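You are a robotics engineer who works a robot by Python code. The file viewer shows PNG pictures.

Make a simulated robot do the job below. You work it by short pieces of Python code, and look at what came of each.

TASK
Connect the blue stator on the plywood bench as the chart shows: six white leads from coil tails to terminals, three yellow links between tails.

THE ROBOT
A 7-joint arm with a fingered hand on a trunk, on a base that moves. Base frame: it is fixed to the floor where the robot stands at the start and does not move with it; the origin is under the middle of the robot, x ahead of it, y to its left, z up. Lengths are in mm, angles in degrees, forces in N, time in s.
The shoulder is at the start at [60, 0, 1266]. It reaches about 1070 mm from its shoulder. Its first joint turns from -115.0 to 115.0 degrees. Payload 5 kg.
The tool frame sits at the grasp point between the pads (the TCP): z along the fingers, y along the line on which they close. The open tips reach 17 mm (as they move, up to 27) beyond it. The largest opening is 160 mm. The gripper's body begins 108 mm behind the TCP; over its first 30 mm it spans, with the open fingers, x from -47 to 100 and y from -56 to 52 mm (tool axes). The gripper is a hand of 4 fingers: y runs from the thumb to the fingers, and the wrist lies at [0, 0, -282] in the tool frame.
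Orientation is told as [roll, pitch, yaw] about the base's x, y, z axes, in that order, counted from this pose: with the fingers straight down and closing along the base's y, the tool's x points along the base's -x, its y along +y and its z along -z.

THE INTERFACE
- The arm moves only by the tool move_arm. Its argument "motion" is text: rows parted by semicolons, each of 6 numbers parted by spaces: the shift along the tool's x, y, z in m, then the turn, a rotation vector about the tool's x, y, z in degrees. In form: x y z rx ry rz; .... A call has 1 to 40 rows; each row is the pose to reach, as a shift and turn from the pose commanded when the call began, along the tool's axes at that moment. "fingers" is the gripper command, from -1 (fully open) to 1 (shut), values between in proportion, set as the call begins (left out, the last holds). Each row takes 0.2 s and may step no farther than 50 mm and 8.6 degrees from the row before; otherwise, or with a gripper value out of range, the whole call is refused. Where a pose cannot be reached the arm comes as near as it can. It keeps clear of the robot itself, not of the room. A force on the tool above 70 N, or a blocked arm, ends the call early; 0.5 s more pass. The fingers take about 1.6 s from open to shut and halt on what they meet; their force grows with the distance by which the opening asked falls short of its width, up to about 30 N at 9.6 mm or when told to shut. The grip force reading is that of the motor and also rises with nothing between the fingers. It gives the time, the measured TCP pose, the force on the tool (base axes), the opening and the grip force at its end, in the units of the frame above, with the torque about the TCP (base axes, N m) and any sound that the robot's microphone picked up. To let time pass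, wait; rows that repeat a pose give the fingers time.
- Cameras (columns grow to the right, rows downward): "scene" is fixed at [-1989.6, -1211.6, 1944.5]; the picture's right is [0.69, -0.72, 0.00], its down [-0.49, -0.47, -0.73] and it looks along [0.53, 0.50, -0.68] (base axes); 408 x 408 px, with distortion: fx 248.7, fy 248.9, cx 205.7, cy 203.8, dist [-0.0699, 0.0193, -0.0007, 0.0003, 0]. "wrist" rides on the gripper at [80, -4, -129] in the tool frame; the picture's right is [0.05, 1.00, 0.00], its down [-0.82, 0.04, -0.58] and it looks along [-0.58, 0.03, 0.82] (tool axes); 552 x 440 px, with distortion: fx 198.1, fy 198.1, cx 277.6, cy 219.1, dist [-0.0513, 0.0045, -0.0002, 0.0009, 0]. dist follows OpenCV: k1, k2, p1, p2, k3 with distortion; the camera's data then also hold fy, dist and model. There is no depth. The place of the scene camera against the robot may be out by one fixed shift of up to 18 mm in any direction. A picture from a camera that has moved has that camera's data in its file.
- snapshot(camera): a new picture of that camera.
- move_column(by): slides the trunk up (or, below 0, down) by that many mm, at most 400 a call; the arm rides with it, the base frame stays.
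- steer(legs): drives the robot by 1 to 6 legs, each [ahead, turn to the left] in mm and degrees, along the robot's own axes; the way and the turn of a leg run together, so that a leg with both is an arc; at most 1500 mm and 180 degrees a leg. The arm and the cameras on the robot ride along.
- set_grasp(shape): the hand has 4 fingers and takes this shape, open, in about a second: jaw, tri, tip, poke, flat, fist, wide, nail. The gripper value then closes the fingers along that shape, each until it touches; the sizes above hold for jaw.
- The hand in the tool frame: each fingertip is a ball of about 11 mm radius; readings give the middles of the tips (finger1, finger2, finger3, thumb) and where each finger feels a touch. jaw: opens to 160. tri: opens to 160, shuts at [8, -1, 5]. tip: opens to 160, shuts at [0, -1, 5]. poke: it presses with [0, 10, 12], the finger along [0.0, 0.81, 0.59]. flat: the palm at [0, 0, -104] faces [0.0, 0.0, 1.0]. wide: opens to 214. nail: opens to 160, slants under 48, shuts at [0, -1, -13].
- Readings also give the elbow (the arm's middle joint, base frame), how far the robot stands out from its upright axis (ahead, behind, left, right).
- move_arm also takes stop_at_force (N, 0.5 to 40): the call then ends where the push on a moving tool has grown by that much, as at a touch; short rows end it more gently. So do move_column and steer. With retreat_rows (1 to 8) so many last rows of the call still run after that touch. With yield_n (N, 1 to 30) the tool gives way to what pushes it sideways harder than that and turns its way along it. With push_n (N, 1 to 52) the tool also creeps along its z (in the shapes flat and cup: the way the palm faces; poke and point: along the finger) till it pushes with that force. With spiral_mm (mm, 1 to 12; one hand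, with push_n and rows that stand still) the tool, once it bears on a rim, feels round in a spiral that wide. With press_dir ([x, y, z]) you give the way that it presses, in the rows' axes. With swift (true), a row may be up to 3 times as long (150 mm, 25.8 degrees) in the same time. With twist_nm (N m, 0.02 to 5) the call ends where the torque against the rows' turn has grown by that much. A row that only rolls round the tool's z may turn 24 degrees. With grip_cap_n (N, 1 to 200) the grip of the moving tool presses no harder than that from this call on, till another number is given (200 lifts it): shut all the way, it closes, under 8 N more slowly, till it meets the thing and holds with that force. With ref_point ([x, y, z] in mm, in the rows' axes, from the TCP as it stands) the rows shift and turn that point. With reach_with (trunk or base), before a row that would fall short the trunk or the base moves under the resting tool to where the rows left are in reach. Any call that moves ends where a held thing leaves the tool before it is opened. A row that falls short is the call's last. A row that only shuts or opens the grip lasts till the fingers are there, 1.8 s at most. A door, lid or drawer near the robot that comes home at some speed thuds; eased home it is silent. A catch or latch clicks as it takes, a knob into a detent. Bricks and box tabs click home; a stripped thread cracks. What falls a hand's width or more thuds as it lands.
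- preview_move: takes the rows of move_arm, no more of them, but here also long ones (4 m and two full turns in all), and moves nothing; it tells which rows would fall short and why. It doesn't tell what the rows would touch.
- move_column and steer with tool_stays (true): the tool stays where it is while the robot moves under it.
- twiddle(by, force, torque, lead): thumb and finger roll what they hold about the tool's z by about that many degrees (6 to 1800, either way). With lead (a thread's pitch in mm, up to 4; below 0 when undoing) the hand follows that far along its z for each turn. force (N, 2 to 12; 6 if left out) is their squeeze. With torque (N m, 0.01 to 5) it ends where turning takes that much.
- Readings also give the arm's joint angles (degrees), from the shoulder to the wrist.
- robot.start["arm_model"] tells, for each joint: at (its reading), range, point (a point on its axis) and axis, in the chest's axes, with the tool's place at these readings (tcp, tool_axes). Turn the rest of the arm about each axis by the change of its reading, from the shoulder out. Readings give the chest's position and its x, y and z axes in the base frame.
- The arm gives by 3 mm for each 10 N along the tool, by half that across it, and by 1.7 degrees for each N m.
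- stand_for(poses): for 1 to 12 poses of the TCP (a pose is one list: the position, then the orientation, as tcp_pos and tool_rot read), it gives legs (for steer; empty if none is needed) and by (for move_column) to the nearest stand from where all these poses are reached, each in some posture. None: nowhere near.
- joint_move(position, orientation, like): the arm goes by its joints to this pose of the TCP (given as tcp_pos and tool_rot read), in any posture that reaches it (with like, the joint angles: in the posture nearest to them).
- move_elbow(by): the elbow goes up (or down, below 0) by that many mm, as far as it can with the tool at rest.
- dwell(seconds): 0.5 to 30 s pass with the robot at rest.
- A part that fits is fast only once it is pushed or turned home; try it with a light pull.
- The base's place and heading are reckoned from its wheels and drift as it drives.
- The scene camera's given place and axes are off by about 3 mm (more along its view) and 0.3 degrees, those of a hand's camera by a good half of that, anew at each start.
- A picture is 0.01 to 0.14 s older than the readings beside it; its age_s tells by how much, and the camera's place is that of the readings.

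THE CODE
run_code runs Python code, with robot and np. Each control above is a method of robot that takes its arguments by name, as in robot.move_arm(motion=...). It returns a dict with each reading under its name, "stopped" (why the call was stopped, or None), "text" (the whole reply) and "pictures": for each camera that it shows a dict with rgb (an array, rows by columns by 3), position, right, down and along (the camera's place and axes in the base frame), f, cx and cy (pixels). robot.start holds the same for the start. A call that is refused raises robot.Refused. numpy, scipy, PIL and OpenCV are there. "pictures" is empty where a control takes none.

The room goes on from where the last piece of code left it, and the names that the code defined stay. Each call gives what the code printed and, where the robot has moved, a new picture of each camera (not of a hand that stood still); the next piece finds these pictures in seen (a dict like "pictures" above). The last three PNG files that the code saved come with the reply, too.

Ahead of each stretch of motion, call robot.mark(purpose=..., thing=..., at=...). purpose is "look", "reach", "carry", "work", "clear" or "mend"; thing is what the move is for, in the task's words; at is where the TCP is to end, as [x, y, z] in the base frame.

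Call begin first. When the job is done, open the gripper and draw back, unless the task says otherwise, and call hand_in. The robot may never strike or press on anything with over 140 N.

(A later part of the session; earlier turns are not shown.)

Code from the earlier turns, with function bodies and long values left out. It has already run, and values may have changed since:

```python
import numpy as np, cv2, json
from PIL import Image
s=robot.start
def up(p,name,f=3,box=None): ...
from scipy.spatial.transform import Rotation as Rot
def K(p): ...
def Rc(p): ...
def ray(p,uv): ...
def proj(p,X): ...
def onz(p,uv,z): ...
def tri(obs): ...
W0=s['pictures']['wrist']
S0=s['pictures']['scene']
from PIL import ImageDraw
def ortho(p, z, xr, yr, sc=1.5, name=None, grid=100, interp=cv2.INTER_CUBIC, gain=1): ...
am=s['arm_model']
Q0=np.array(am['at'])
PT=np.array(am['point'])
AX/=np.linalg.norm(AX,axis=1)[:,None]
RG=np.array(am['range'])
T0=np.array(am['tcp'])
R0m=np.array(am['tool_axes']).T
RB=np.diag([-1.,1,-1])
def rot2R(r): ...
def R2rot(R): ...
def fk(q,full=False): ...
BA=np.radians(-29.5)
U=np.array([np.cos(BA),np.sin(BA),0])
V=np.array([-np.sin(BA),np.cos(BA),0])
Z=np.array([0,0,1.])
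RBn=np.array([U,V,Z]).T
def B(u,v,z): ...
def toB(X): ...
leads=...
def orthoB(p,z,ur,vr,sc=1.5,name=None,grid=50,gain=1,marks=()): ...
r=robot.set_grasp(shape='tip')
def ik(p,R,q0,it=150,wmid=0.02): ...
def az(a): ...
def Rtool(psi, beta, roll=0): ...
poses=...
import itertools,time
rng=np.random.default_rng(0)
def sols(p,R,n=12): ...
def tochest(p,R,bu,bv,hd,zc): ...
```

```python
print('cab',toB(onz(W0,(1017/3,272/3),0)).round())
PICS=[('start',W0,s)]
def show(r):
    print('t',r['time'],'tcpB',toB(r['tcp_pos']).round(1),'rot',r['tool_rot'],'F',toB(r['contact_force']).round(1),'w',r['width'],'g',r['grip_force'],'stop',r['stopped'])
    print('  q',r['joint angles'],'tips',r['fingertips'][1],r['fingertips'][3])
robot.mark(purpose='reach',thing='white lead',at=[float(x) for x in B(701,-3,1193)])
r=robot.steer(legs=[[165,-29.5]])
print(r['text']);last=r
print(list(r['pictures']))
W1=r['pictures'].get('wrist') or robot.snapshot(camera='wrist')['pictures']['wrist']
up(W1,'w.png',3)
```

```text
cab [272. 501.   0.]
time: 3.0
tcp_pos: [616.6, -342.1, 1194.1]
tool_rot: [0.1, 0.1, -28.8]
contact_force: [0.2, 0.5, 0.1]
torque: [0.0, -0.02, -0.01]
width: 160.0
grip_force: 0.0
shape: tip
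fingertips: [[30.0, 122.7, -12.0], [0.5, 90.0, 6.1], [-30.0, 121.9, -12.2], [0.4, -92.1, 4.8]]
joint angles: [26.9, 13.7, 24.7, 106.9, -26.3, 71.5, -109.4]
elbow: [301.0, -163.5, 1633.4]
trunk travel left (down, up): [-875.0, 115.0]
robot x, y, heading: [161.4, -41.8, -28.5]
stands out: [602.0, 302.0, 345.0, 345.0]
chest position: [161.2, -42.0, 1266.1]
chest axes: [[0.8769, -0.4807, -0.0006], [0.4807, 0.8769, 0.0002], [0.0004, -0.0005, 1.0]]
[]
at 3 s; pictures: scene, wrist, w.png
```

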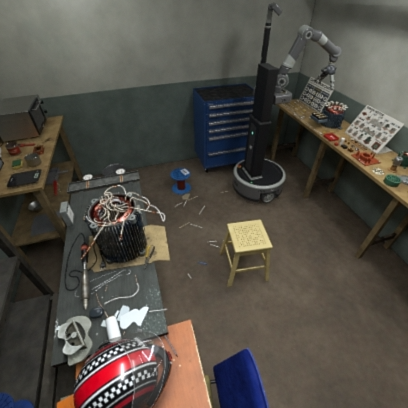

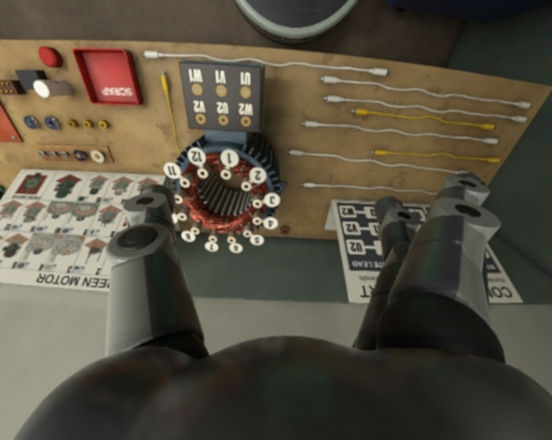

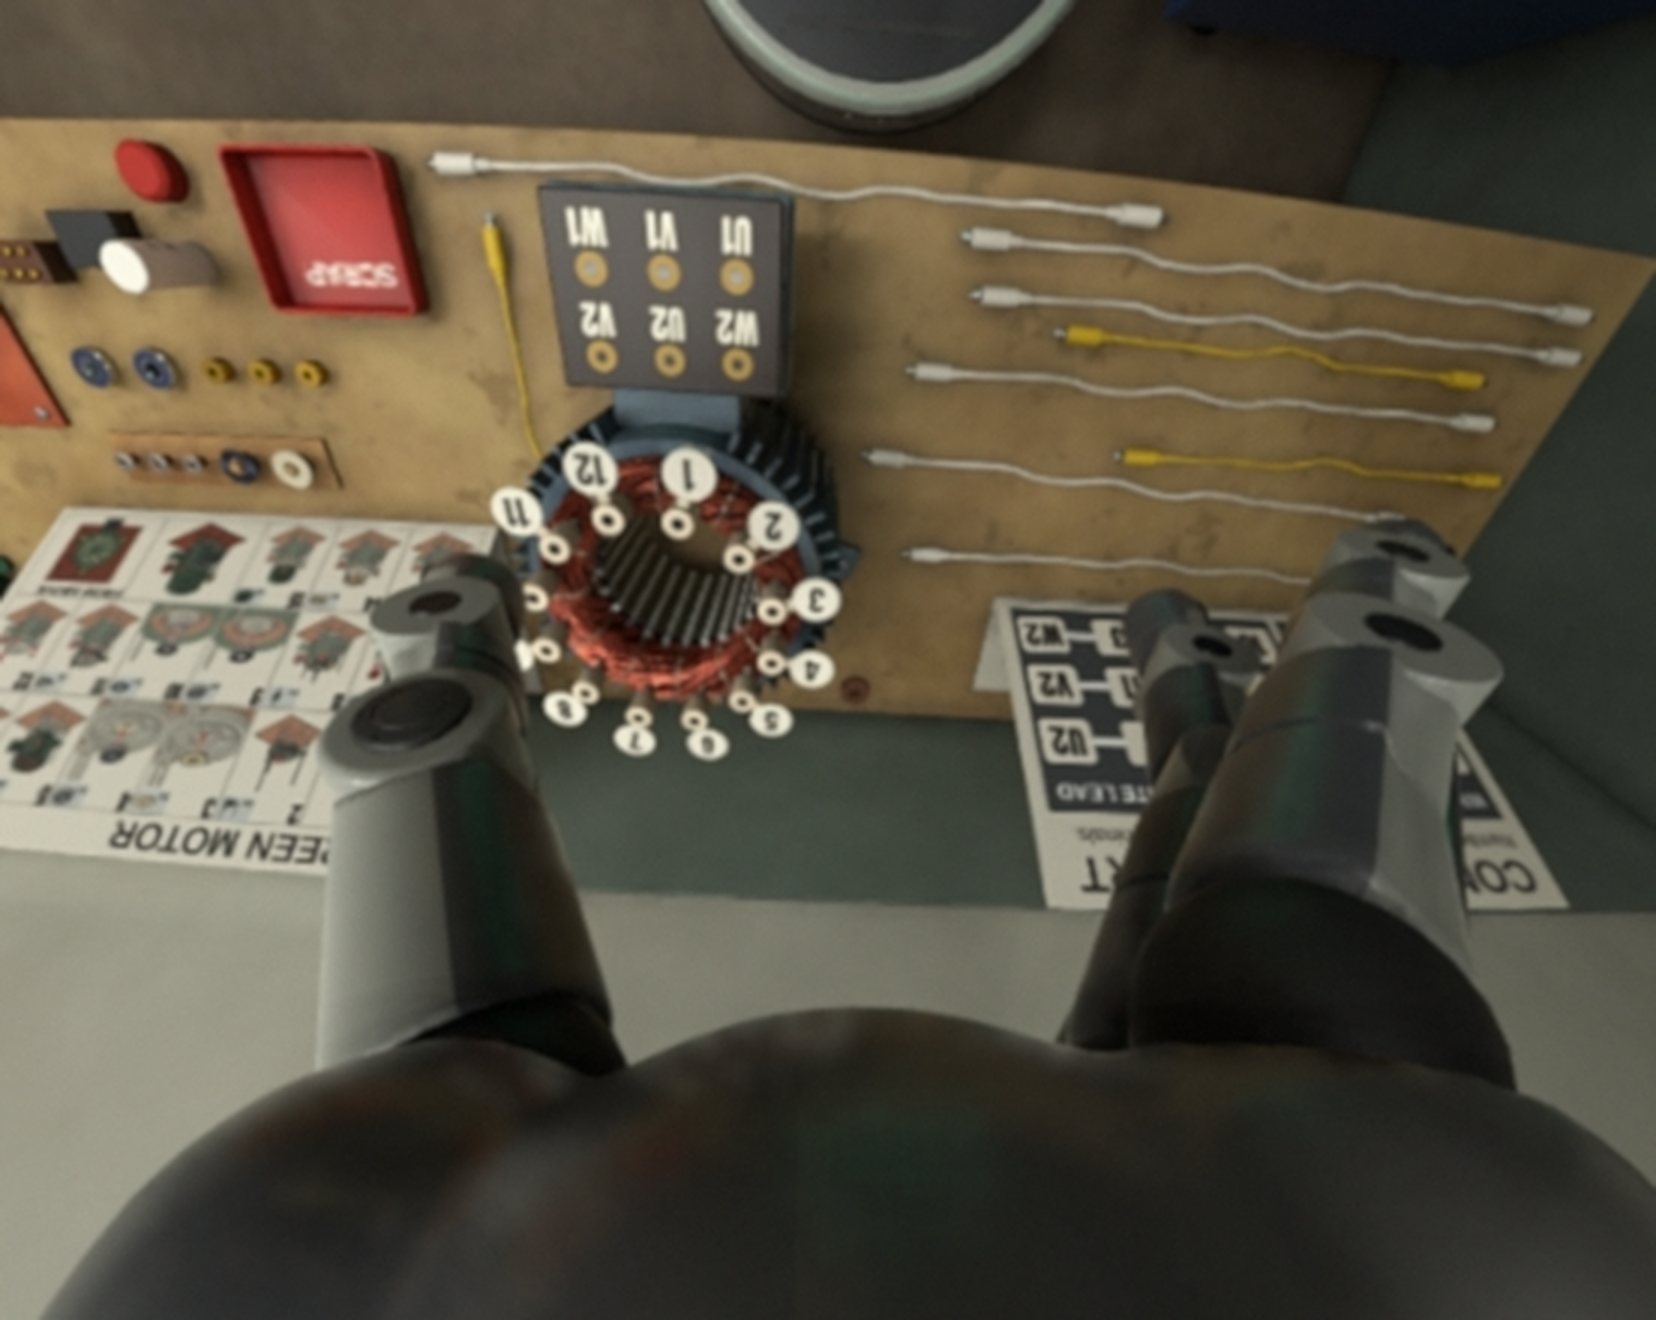

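```python
f3=lambda x,y:((x+.5)/3-.5,(y+.5)/3-.5)
f6=lambda x,y:((x+.5)/6-.5,40+(y+.5)/6-.5)
o1={'W1':(591,269),'V1':(664,272),'U1':(737,276),'V2':(602,356),'U2':(670,360),'W2':(738,364),'1':(678,524),'2':(739,558),'3':(772,610),'4':(771,662),'5':(742,701),'6':(693,720),'7':(638,717),'8':(585,693),'9':(547,650),'10':(534,597),'11':(554,548),'12':(608,520)}
o0={'W1':(371,357),'V1':(511,429),'U1':(647,501),'V2':(368,499),'U2':(501,566),'W2':(631,633),'1':(328,875),'2':(443,969),'3':(506,1072),'4':(501,1148),'5':(443,1186),'6':(347,1182),'7':(231,1138),'8':(121,1058),'9':(46,962),'10':(27,868),'11':(78,811),'12':(190,813)}
SK={}
for k in o1:
    X,e=tri([(W0,f6(*o0[k])),(W1,f3(*o1[k]))]);SK[k]=X;print(k,toB(X).round(1),e)
for nm,a,b in [('L1r',(140,98),(453,163)),('L1l',(757,458),(1140,215)),('L2r',(632,418),(991,238)),('L3r',(633,465),(1002,296)),('Y1r',(700,526),(1084,335)),('L4r',(568,494),(935,372)),('L5r',(518,542),(888,458)),('L2l',(1052,662),(1570,315)),('Y3',(168,186),(492,240))]:
    X,e=tri([(W0,f3(*a)),(W1,f3(*b))]);print(nm,toB(X).round(1),e)
orthoB(W1,810,(520,1100),(-420,680),1.5,'o1.png')
up(W1,'w.png',8,(130,40,300,160))
```

```text
W1 [ 642.1 -132.1  935.7] [array([-1. , -1.1]), array([1. , 0.9])]
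V1 [641.8 -91.8 935.2] [array([-0.8, -1. ]), array([0.9, 0.9])]
U1 [641.8 -51.4 935. ] [array([-0.7, -1. ]), array([0.8, 0.9])]
V2 [ 686.8 -131.7  936.7] [array([-1.1, -1.2]), array([1.1, 0.9])]
U2 [687.3 -91.7 935.7] [array([-0.9, -1.1]), array([1. , 0.9])]
W2 [687.7 -51.2 935.2] [array([-0.9, -1.2]), array([1.1, 1.1])]
1 [ 754.6  -73.6 1021.1] [array([-0.9, -1.2]), array([1.1, 1. ])]
2 [ 773.4  -41.8 1019.9] [array([-0.7, -1.1]), array([0.9, 0.9])]
3 [ 806.9  -22.9 1019. ] [array([-0.7, -1.3]), array([1.1, 1.2])]
4 [ 844.9  -23.5 1018.9] [array([-0.6, -1.3]), array([1. , 1.2])]
5 [ 878.2  -42.6 1018.4] [array([-0.6, -1.3]), array([1. , 1.1])]
6 [ 898.2  -76.1 1017.5] [array([-0.7, -1.5]), array([1.1, 1.2])]
7 [ 895.6 -112.3 1020.1] [array([-0.9, -1.5]), array([1.2, 1.2])]
8 [ 875.9 -144.4 1020.8] [array([-1. , -1.3]), array([1.2, 1. ])]
9 [ 841.8 -161.1 1022.4] [array([-1.4, -1.4]), array([1.4, 1. ])]
10 [ 804.1 -161.1 1022.1] [array([-1.4, -1.3]), array([1.4, 1. ])]
11 [ 772.2 -143.1 1021.9] [array([-1.4, -1.3]), array([1.4, 1. ])]
12 [ 754.  -110.8 1021.8] [array([-1.1, -1.1]), array([1.1, 0.9])]
L1r [ 587.3 -256.2  824.1] [array([-1., -1.]), array([0.9, 0.7])]
L1l [588.  211.5 817. ] [array([-0., -0.]), array([0., 0.])]
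L2r [611.  109.3 822.4] [array([-0.1, -0.3]), array([0.2, 0.3])]
L3r [646.  124.5 823.2] [array([-0.1, -0.4]), array([0.3, 0.4])]
Y1r [667.9 195.5 816.4] [array([-0.2, -0.8]), array([0.6, 0.8])]
L4r [701.6  84.5 819.7] [array([-0.2, -0.5]), array([0.4, 0.4])]
L5r [773.   57.1 814.9] [array([-0.4, -0.9]), array([0.7, 0.8])]
L2l [611.8 577.3 815. ] [array([0.2, 0.8]), array([-0.8, -0.8])]
Y3 [ 631.7 -238.8  823.6] [array([-1.3, -1.4]), array([1.3, 1. ])]
at 3 s; pictures: o1.png, w.png
```

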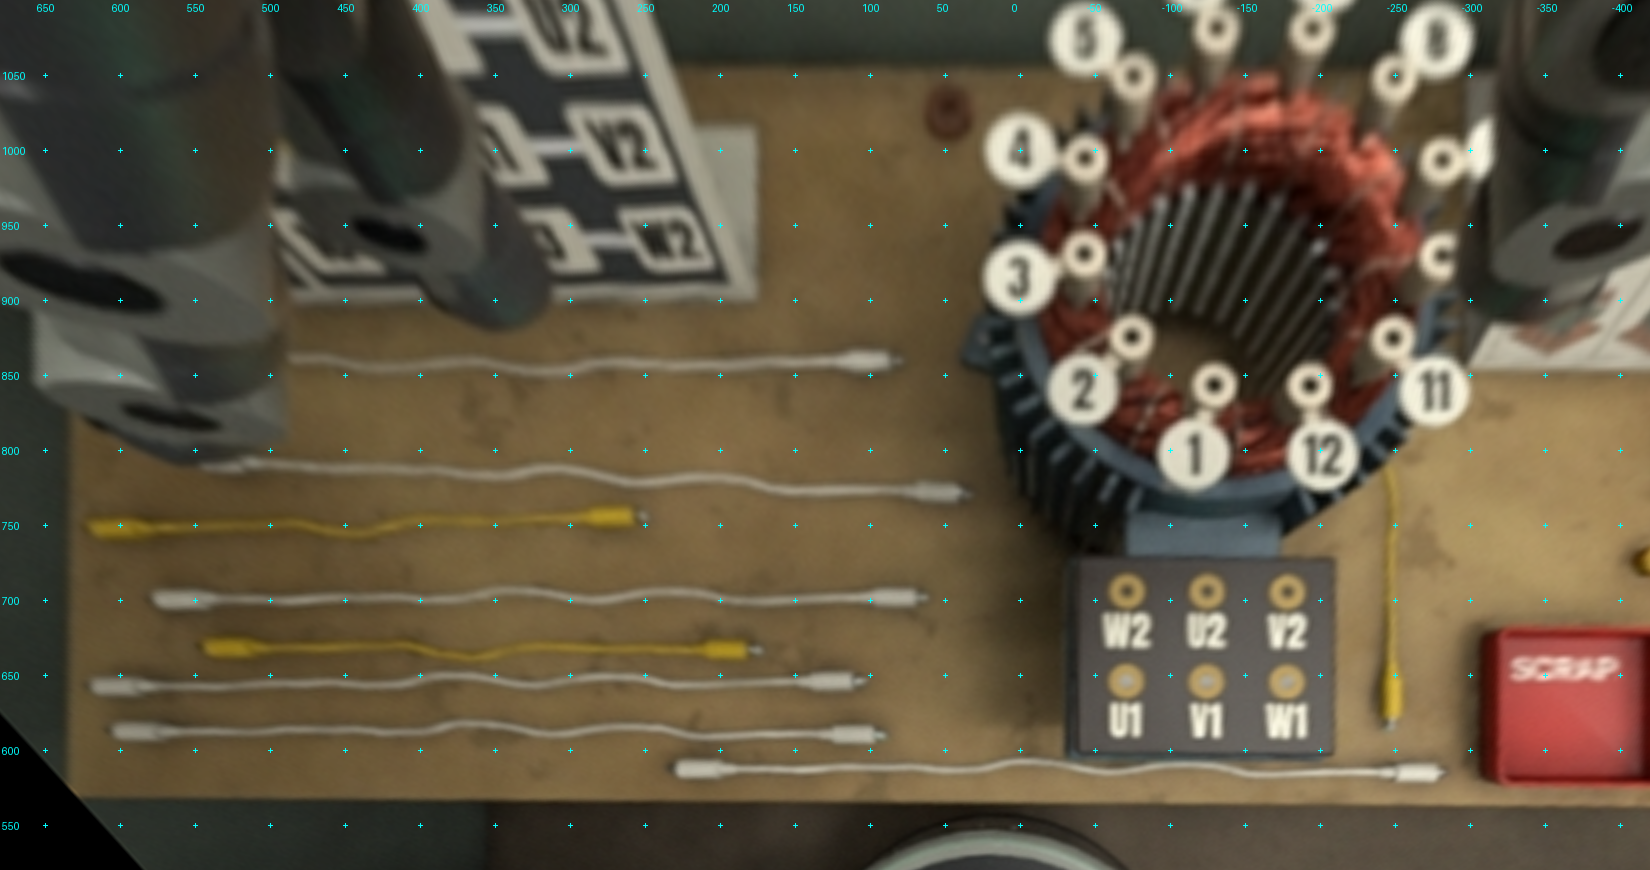

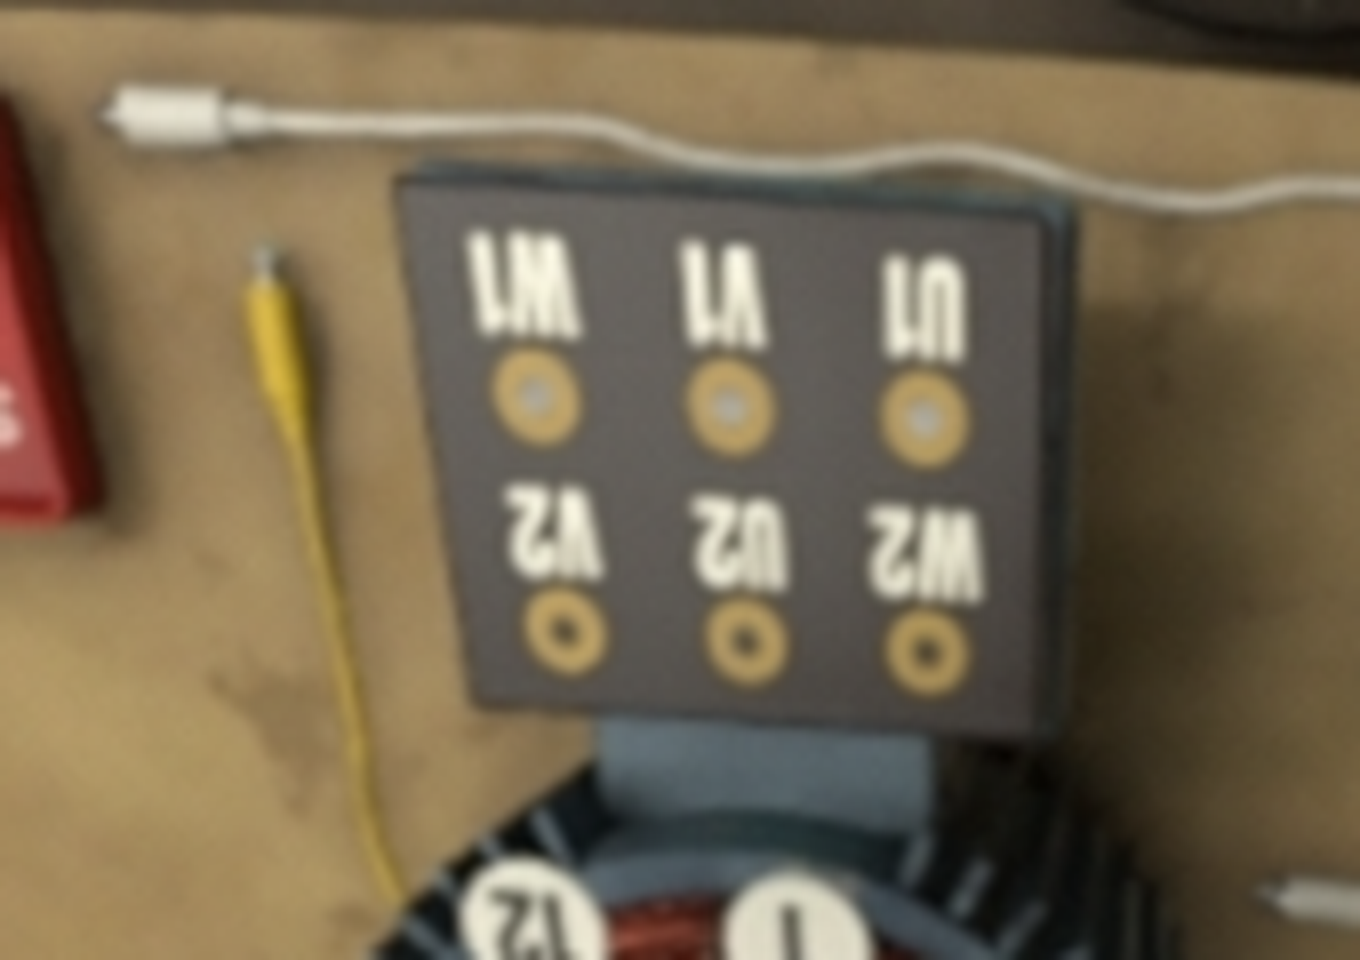

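```python
from scipy.spatial.transform import Slerp, RotationSpline
from scipy.interpolate import CubicSpline, PchipInterpolator
def pose(r=None):
    r=r or last
    return np.array(r['tcp_pos'],float),rot2R(r['tool_rot'])
def rowstr(ps,Rs,p0,R0):
    o=[]
    for p,R in zip(ps,Rs):
        d=R0.T@(p-p0)/1000; w=Rot.from_matrix(R0.T@R).as_rotvec(degrees=True)
        o.append(' '.join('%.5f'%x for x in d)+' '+' '.join('%.3f'%x for x in w))
    return '; '.join(o)
def dense(wps,p0=None,R0=None,n=400):
    if p0 is None: p0,R0=pose()
    P=[p0]+[np.array(w[0],float) for w in wps];Rs=[R0]+[w[1] for w in wps]
    t=[0]
    for i in range(1,len(P)):
        t.append(t[-1]+max(np.linalg.norm(P[i]-P[i-1]),3*np.degrees(Rot.from_matrix(Rs[i-1].T@Rs[i]).magnitude()),1e-3))
    tt=np.linspace(0,t[-1],n)
    if len(P)>2:
        ps=PchipInterpolator(t,toB(np.array(P)))(tt)@RBn.T
    else: ps=P[0]+np.outer(tt/t[-1],P[1]-P[0])
    rs=Slerp(t,Rot.from_matrix(np.array(Rs)))(tt)
    return ps,rs
def plan(wps,vl=38,va=7.5,ease=(2,2),p0=None,R0=None):
    ps,rs=dense(wps,p0,R0)
    c=np.r_[0,np.cumsum(np.maximum(np.linalg.norm(np.diff(ps,axis=0),axis=1)/vl,np.degrees((rs[:-1].inv()*rs[1:]).magnitude())/va))]
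    n=1
    while True:
        w=np.array([min(1,(i+1)/(ease[0]+1),(n-i)/(ease[1]+1)) for i in range(n)])
        if w.sum()>=c[-1]-1e-6: break
        n+=1
    cc=np.cumsum(w)/w.sum()*c[-1]
    idx=np.interp(cc,c,np.arange(len(c))) if c[-1]>0 else np.array([len(c)-1.])
    P=np.array([np.interp(idx,np.arange(len(c)),ps[:,k]) for k in range(3)]).T
    Rs=Slerp(np.arange(len(c)),rs)(idx).as_matrix()
    return P,Rs
def fv(w): return float(np.clip(1-w/80,-1,1))
LOG=[]
def go(wps,w=None,vl=38,va=7.5,ease=(2,2),hold=0,quiet=False,**kw):
    global last,W
    p0,R0=pose()
    P,Rs=plan(wps,vl,va,ease)
    P=list(P)+[P[-1]]*hold;Rs=list(Rs)+[Rs[-1]]*hold
    assert len(P)<=40,len(P)
    if w is not None: kw['fingers']=fv(w)
    r=robot.move_arm(motion=rowstr(P,Rs,p0,R0),**kw)
    last=r;p,R=pose()
    if not quiet:
        show(r);print('  rows',len(P),'err',toB(p-P[-1]).round(1),Rot.from_matrix(R@Rs[-1].T).as_rotvec(degrees=True).round(2))
    extra=[l for l in r['text'].split('\n') if not l.split(':')[0] in ('time','tcp_pos','tool_rot','contact_force','torque','width','grip_force','shape','fingertips','joint angles','elbow','trunk travel left (down, up)','robot x, y, heading','stands out','chest position','chest axes')]
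    if extra: print('  ',extra)
    LOG.append({k:v for k,v in r.items() if k!='pictures'})
    return r
def prev(wps):
    p0,R0=pose();P,Rs=plan(wps,100,20,(0,0))
    r=robot.preview_move(motion=rowstr(P,Rs,p0,R0));print(r['text'])
def snap(name=None):
    global W
    r=robot.snapshot(camera='wrist');W=r['pictures']['wrist'];W['tcp']=pose();W['rd']={k:v for k,v in last.items() if k not in('pictures',)}
    if name: PIC[name]=W
    return W
PIC={'W0':W0,'W1':W1}
def mark(pu,th,at): robot.mark(purpose=pu,thing=th,at=[float(x) for x in at])
wp=[(B(640,-130,1085),Rtool(140,0)),(B(588,-263,900),Rtool(90,0,3)),(B(588,-263,828),Rtool(90,0,3)),(B(590,-240,1000),Rtool(75,45)),(B(642,-132,960),Rtool(50,90))]
prev(wp)
mark('reach','white lead',wp[0][0])
go(wp[:1],w=45)
snap('W2');up(W,'w.png',3)
```

```text
every row is in reach
fingertips at the last pose, as now bent (base frame): [[525.0, -550.0, 990.0], [530.0, -514.0, 960.0], [525.0, -550.0, 930.0], [464.0, -343.0, 960.0]]
t 5.0 tcpB [ 642.3 -130.2 1084.8] rot [0.2, -0.1, -69.6] F [ 0.3 -0.2 -0.3] w 53.2 g 6.4 stop None
  q [34.3, 18.0, 12.2, 118.8, -18.6, 50.7, -81.3] tips [-0.1, 33.2, 6.7] [0.1, -42.4, 3.5]
  rows 8 err [ 2.3 -0.2 -0.2] [-0.02 -0.22 -0.1 ]
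   ["joints allow a turn about the tool's z of: [360.0, -120.0]"]
at 5 s; pictures: scene, wrist, w.png
```

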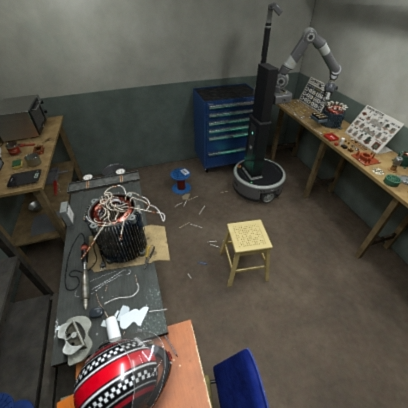

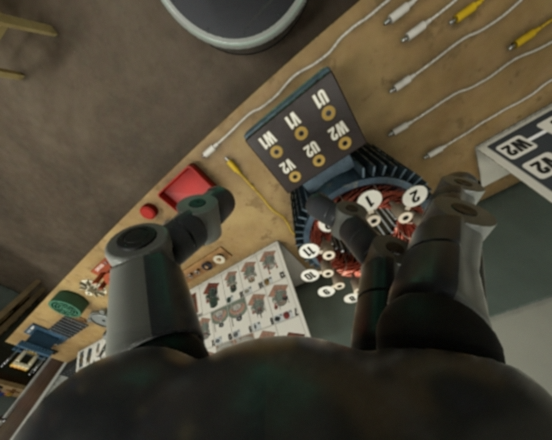

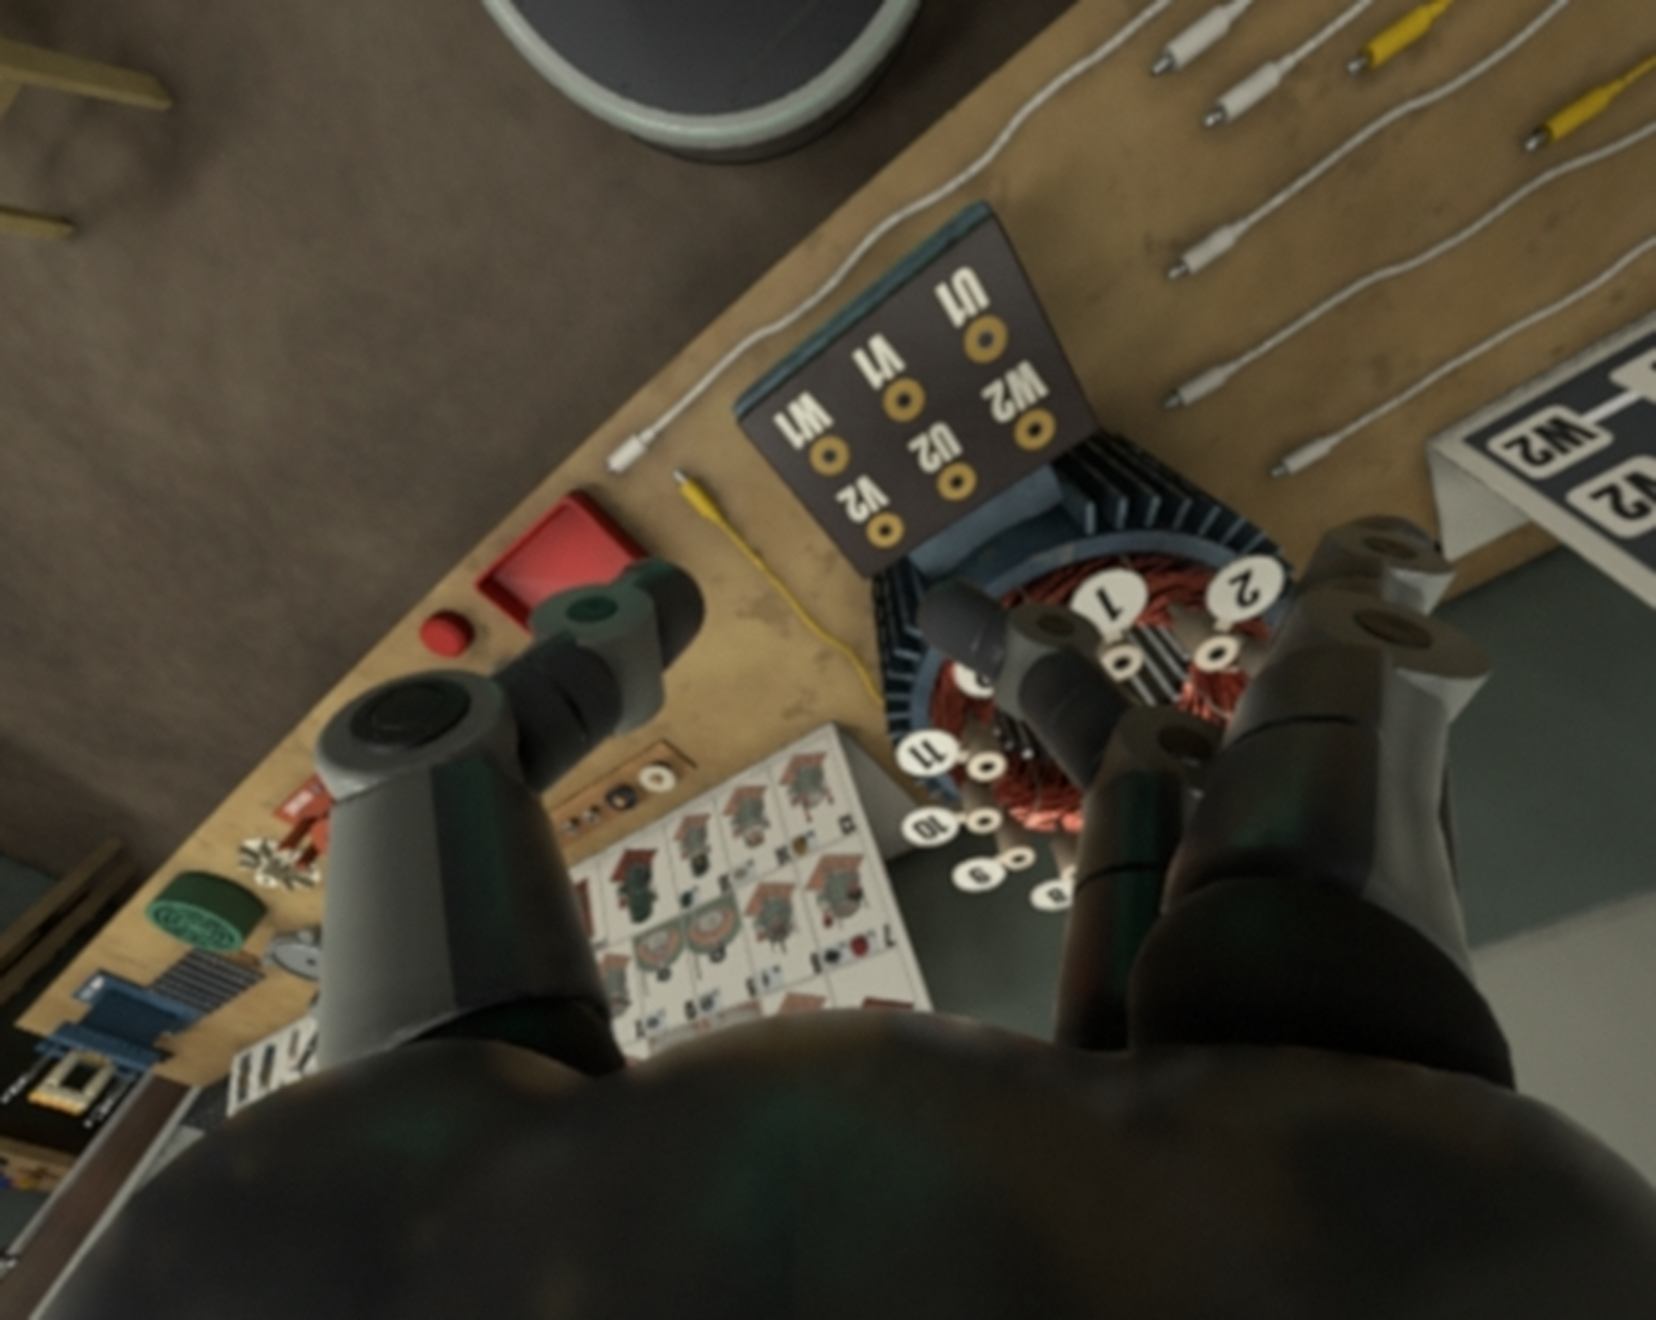

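```python
from scipy.optimize import minimize, least_squares
from scipy.ndimage import gaussian_filter, map_coordinates
def patch(p,X,half=14,sc=4):
    g=np.arange(-half,half+1e-6,1/sc);Vv,Uu=np.meshgrid(-g,-g)
    P=X+Uu[...,None]*U+Vv[...,None]*V
    uv=proj(p,P).astype(np.float32)
    return cv2.remap(p['rgb'].astype(np.float32),uv[...,0],uv[...,1],cv2.INTER_CUBIC),Uu,Vv
def ringfit(p,X,term,search=5):
    # returns pixel of centre, score
    im,Uu,Vv=patch(p,X,18,3)
    g=im[...,0]+im[...,1]*.5
    dist=np.linalg.norm(X-p['position']);sig=0.9*dist/198
    ro,ri=(9,2.8) if term else (8,2.8)
    from scipy.special import erf
    def cost(c):
        r=np.hypot(Uu-c[0],Vv-c[1]);m=0.5*(1+erf((ro-r)/sig/1.414))-0.5*(1+erf((ri-r)/sig/1.414))
        w=1/(1+np.exp((r-ro-(2.0 if term else 0.8))/0.4))
        mm=m-(m*w).sum()/w.sum();gg=g-(g*w).sum()/w.sum()
        return -(w*mm*gg).sum()/np.sqrt((w*mm*mm).sum()*(w*gg*gg).sum())
    c0=min([(a,b) for a in np.arange(-search,search+.1,1.25) for b in np.arange(-search,search+.1,1.25)],key=cost)
    o=minimize(cost,np.array(c0)+.01,method='Nelder-Mead',options=dict(xatol=.02,fatol=1e-5,initial_simplex=np.array(c0)+np.array([[0,0],[.6,0],[0,.6]])))
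    return proj(p,X+o.x[0]*U+o.x[1]*V),-o.fun,o.x
OBS={}
o2={'W1':(829,456),'V1':(903,399),'U1':(986,339),'V2':(885,529),'U2':(956,481),'W2':(1034,429),'1':(1122,663),'2':(1216,652),'11':(986,765),'10':(982,821),'9':(1017,858)}
for nm,oo in (('W1',o1),('W2',o2)):
    for k,uv in oo.items():
        X=onz(PIC[nm],f3(*uv),SK[k][2]);px,sc_,d=ringfit(PIC[nm],X,k[0] in 'UVW',1.25)
        print(nm,k,(px-f3(*uv)).round(2),round(sc_,2),end=' | ')
        OBS[(nm,k)]=px if sc_>0.6 else np.array(f3(*uv))
print()
for k in o2:
    X,e=tri([(PIC[n],OBS[(n,k)]) for n in ('W1','W2')]);print(k,toB(X).round(1),e)
for nm,a,b in [('L1r',(628,454),(453,163)),('L2r',(1192,42),(991,238)),('L3r',(1247,93),(1002,296)),('Y1r',(1388,44),(1084,335)),('L4r',(1207,250),(935,372)),('L5r',(1203,383),(888,458)),('L6r',(1307,455),(928,555)),('Y3',(697,497),(492,240)),('Y3pin',(680,473),(490,214)),('Y2r',(1570,119),(1142,457))]:
    X,e=tri([(PIC['W2'],f3(*a)),(W1,f3(*b))]);print(nm,toB(X).round(1),e)
```

```text
W1 W1 [-0.09 -0.18] 0.82 | W1 V1 [-0.19  0.13] 0.81 | W1 U1 [-0.3   0.32] 0.78 | W1 V2 [-0.17  0.12] 0.94 | W1 U2 [-0.23  0.08] 0.94 | W1 W2 [-0.3  0.1] 0.94 | W1 1 [-0.29 -0.12] 0.93 | W1 2 [-0.16  0.31] 0.92 | W1 3 [-0.14  0.39] 0.9 | W1 4 [-0.05  0.3 ] 0.89 | W1 5 [-0.07  0.08] 0.83 | W1 6 [0.35 0.13] 0.77 | W1 7 [0.04 0.09] 0.79 | W1 8 [-0.1  -0.15] 0.79 | W1 9 [-0.4   0.08] 0.86 | W1 10 [0.18 0.32] 0.58 | W1 11 [-0.08  0.15] 0.9 | W1 12 [-0.23 -0.07] 0.93 | W2 W1 [ 0.02 -0.07] 0.96 | W2 V1 [0.18 0.37] 0.96 | W2 U1 [-0.24  0.11] 0.96 | W2 V2 [-0.07  0.39] 0.97 | W2 U2 [0.13 0.3 ] 0.97 | W2 W2 [0.15 0.2 ] 0.97 | W2 1 [ 0.25 -0.39] 0.83 | W2 2 [0.08 0.47] 0.85 | W2 11 [0.09 0.46] 0.89 | W2 10 [ 0.57 -0.16] 0.84 | W2 9 [0.37 0.01] 0.75 | 
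W1 [ 640.1 -131.3  942.3] [array([ 0.1, -0.1]), array([-0. ,  0.2])]
V1 [640.2 -91.3 943.3] [array([ 0.1, -0.2]), array([-0. ,  0.3])]
U1 [640.4 -51.7 944.1] [array([ 0.2, -0.2]), array([-0. ,  0.4])]
V2 [ 684.5 -131.3  943.2] [array([ 0.1, -0.1]), array([-0. ,  0.1])]
U2 [684.5 -91.6 943.7] [array([ 0.1, -0.1]), array([-0.1,  0.2])]
W2 [684.5 -52.  944.7] [array([ 0.1, -0.1]), array([-0.1,  0.3])]
1 [ 748.7  -72.9 1030.2] [array([ 0.2, -0.2]), array([-0.2,  0.3])]
2 [ 767.5  -41.9 1029.6] [array([ 0.1, -0. ]), array([-0.1,  0.1])]
11 [ 767.3 -141.8 1029. ] [array([-0.,  0.]), array([ 0., -0.])]
10 [ 798.3 -159.7 1029.2] [array([-0.3,  0.1]), array([ 0.2, -0.3])]
9 [ 834.6 -160.2 1029.7] [array([-0.,  0.]), array([ 0., -0.])]
L1r [ 586.9 -250.2  837.4] [array([-0.1,  0.3]), array([ 0.3, -0.2])]
L2r [611.1 107.6 827.2] [array([ 0. , -0.4]), array([-0.1,  0.2])]
L3r [645.3 122.1 829.7] [array([ 0. , -0.2]), array([-0.1,  0.1])]
Y1r [666.8 190.2 824.2] [array([ 0.2, -0.9]), array([-0.3,  0.4])]
L4r [698.9  81.6 831.5] [array([ 0., -0.]), array([-0.,  0.])]
L5r [763.2  53.3 838.6] [array([-0.2,  0.8]), array([ 0.4, -0.4])]
L6r [849.9  99.  832.1] [array([-0.,  0.]), array([ 0., -0.])]
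Y3 [ 630.1 -226.5  855.5] [array([ 0.2, -0.5]), array([-0.4,  0.2])]
Y3pin [ 614.9 -231.1  840.1] [array([ 0., -0.]), array([-0.,  0.])]
Y2r [752.1 264.1 827.6] [array([ 0.3, -0.8]), array([-0.3,  0.3])]
at 5 s; pictures: none, as the robot has not moved
```

```python
for k in o2: SK[k]=tri([(PIC[n],OBS[(n,k)]) for n in ('W1','W2')])[0]
for k in ['3','4','5','6','7','8','12']: SK[k]=onz(W1,OBS[('W1',k)],1029.6)
mark('reach','white lead',B(587,-255,840))
go([(B(590,-245,1030),Rtool(95,0,2)),(B(587,-255,885),Rtool(90,0,3))],w=26)
snap('W3');up(W,'w.png',3)
```

```text
t 7.9 tcpB [ 585.2 -256.   886.9] rot [2.7, -0.1, -119.6] F [-1.4  0.5 -0.2] w 27.3 g 0.1 stop None
  q [42.0, 42.5, 0.7, 117.5, -1.1, 20.6, -49.8] tips [0.3, 23.4, 5.8] [0.1, -25.9, 4.4]
  rows 12 err [-1.8 -1.   1.9] [ 0.06  0.31 -0.1 ]
   ["joints allow a turn about the tool's z of: [290.0, -170.0]"]
at 8 s; pictures: scene, wrist, w.png
```

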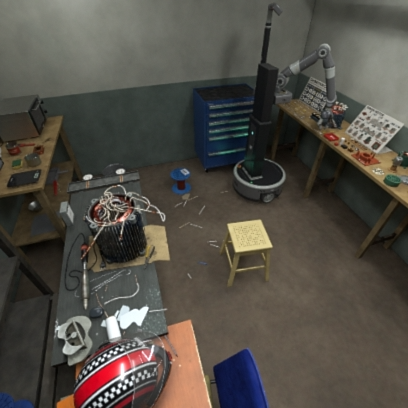

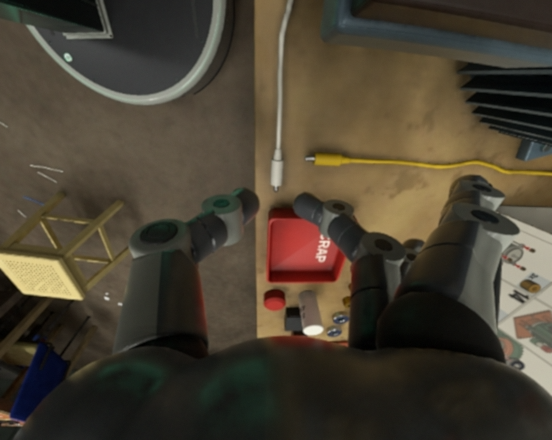

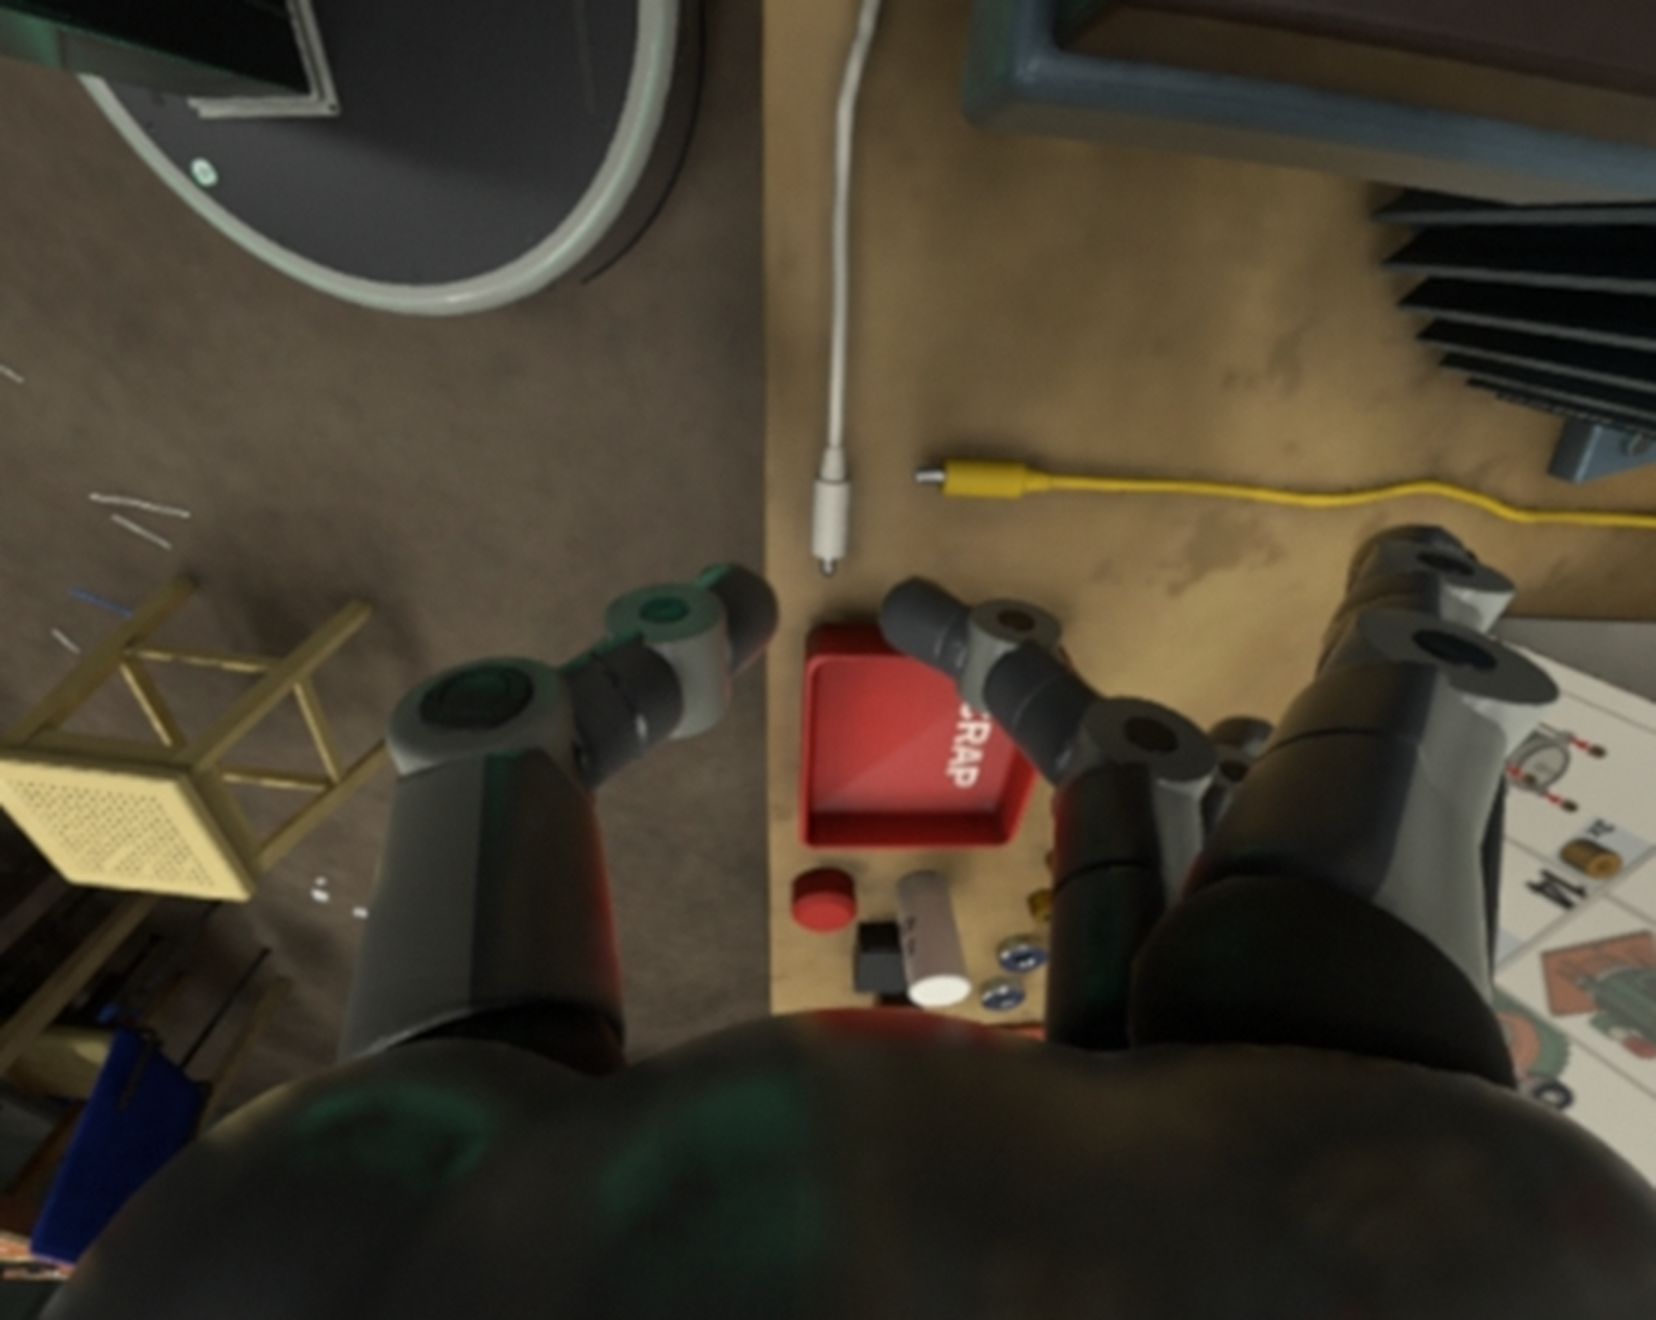

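```python
W3=PIC['W3']
for nm,ob in {'Ypin':[('W3',(917,477)),('W2',(678,470)),('W1',(490,211))],'Yfront':[('W3',(945,478)),('W2',(686,483)),('W1',(491,226))],'Lc':[('W3',(830,520)),('W2',(628,454)),('W1',(453,163))],'tray':[('W3',(810,655)),('W2',(578,492)),('W1',(378,149))]}.items():
    X,e=tri([(PIC[n],f3(*uv)) for n,uv in ob]);print(nm,toB(X).round(1),e)
orthoB(W3,831,(550,680),(-300,-190),9,'o1.png',grid=10)
up(W3,'w.png',8,(190,130,370,270))
```

```text
Ypin [ 613.3 -236.4  827.7] [array([ 0.4, -0.3]), array([-0.5, -0.1]), array([0.2, 0.2])]
Yfront [ 622.  -236.3  830.7] [array([0.7, 0.6]), array([-0.2, -0.5]), array([0.1, 0.2])]
Lc [ 586.4 -249.8  836.8] [array([1. , 1.4]), array([-0. , -0.1]), array([ 0.6, -0.5])]
tray [ 581.7 -284.5  858.4] [array([ 1.9, -0.5]), array([-1.2,  0.3]), array([ 0.7, -0.5])]
at 8 s; pictures: o1.png, w.png
```

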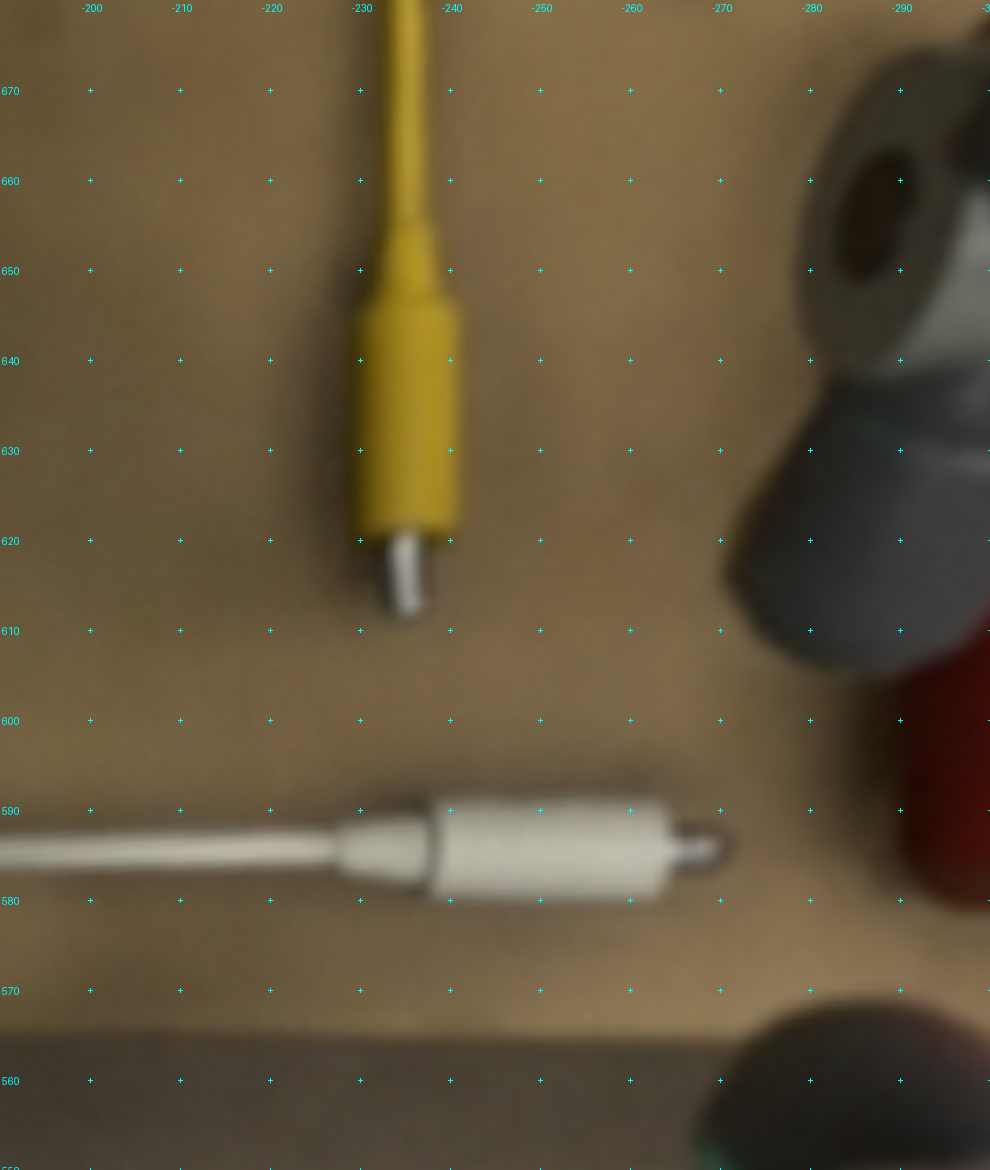

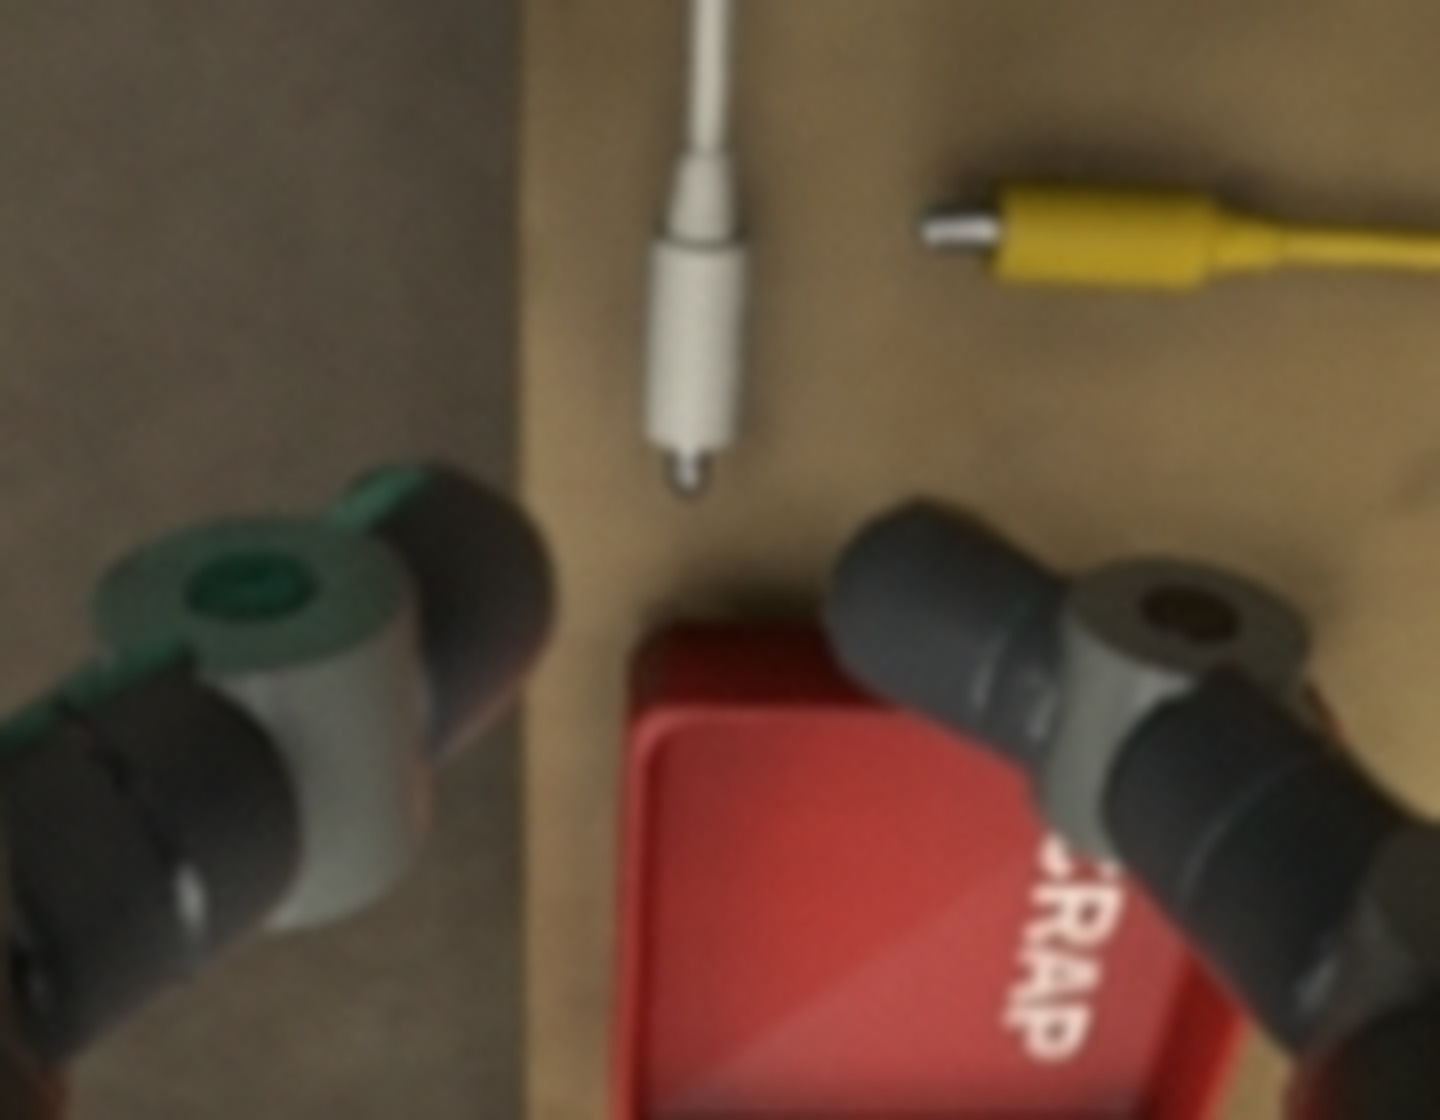

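```python
Rg=Rtool(90,0,1.7)
go([(B(586.8,-246,853),Rg)],w=18.5,vl=20,ease=(1,1))
go([(B(586.8,-246,834),Rg)],vl=3,ease=(0,0),stop_at_force=3)
print(last['text'])
snap('W4');up(W,'w.png',8,(190,130,370,270))
```

```text
t 9.0 tcpB [ 587.7 -246.7  853.3] rot [2.0, -0.3, -119.4] F [ 0.4  0.7 -0.6] w 19.0 g 0.0 stop None
  q [39.9, 47.0, 0.0, 116.6, -0.2, 16.9, -47.4] tips [0.0, 17.0, 5.2] [-0.3, -20.0, 3.0]
  rows 3 err [ 0.9 -0.7  0.3] [-0.41 -0.11  0.1 ]
   ["joints allow a turn about the tool's z of: [290.0, -180.0]"]
t 10.9 tcpB [ 584.7 -244.6  838. ] rot [1.7, 0.4, -119.4] F [ 0.1 -0.3  0.4] w 18.2 g 0.0 stop stopped in row 7: the force on the tool changed by as much as was asked; the commanded pose now lies on the row's line, as far along as the tool got
  q [40.5, 49.2, 0.5, 115.7, -0.1, 16.2, -47.4] tips [0.3, 19.9, 6.2] [-1.2, -22.2, 3.2]
  rows 7 err [-2.1  1.4  4. ] [ 0.35 -0.2   0.1 ]
   ['touch: [-, [-3.9, 18.1, 19.0], -, -]', "joints allow a turn about the tool's z of: [290.0, -180.0]", "stopped in row 7: the force on the tool changed by as much as was asked; the commanded pose now lies on the row's line, as far along as the tool got"]
time: 10.9
tcp_pos: [388.5, -500.8, 838.0]
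tool_rot: [1.7, 0.4, -119.4]
contact_force: [0.0, -0.3, 0.4]
torque: [-0.08, -0.01, 0.0]
width: 18.2
grip_force: 0.0
shape: tip
fingertips: [[30.0, 125.0, -15.1], [0.3, 19.9, 6.2], [-29.6, 124.9, -15.0], [-1.2, -22.2, 3.2]]
touch: [-, [-3.9, 18.1, 19.0], -, -]
joint angles: [40.5, 49.2, 0.5, 115.7, -0.1, 16.2, -47.4]
elbow: [331.3, -369.7, 1487.1]
joints allow a turn about the tool's z of: [290.0, -180.0]
trunk travel left (down, up): [-875.0, 115.0]
robot x, y, heading: [161.4, -41.8, -28.5]
stands out: [560.0, 302.0, 345.0, 362.0]
chest position: [162.5, -40.3, 1266.2]
chest axes: [[0.8769, -0.4807, 0.0], [0.4807, 0.8769, 0.0], [0.0, 0.0, 1.0]]
stopped in row 7: the force on the tool changed by as much as was asked; the commanded pose now lies on the row's line, as far along as the tool got
at 11 s; pictures: scene, wrist, w.png
```

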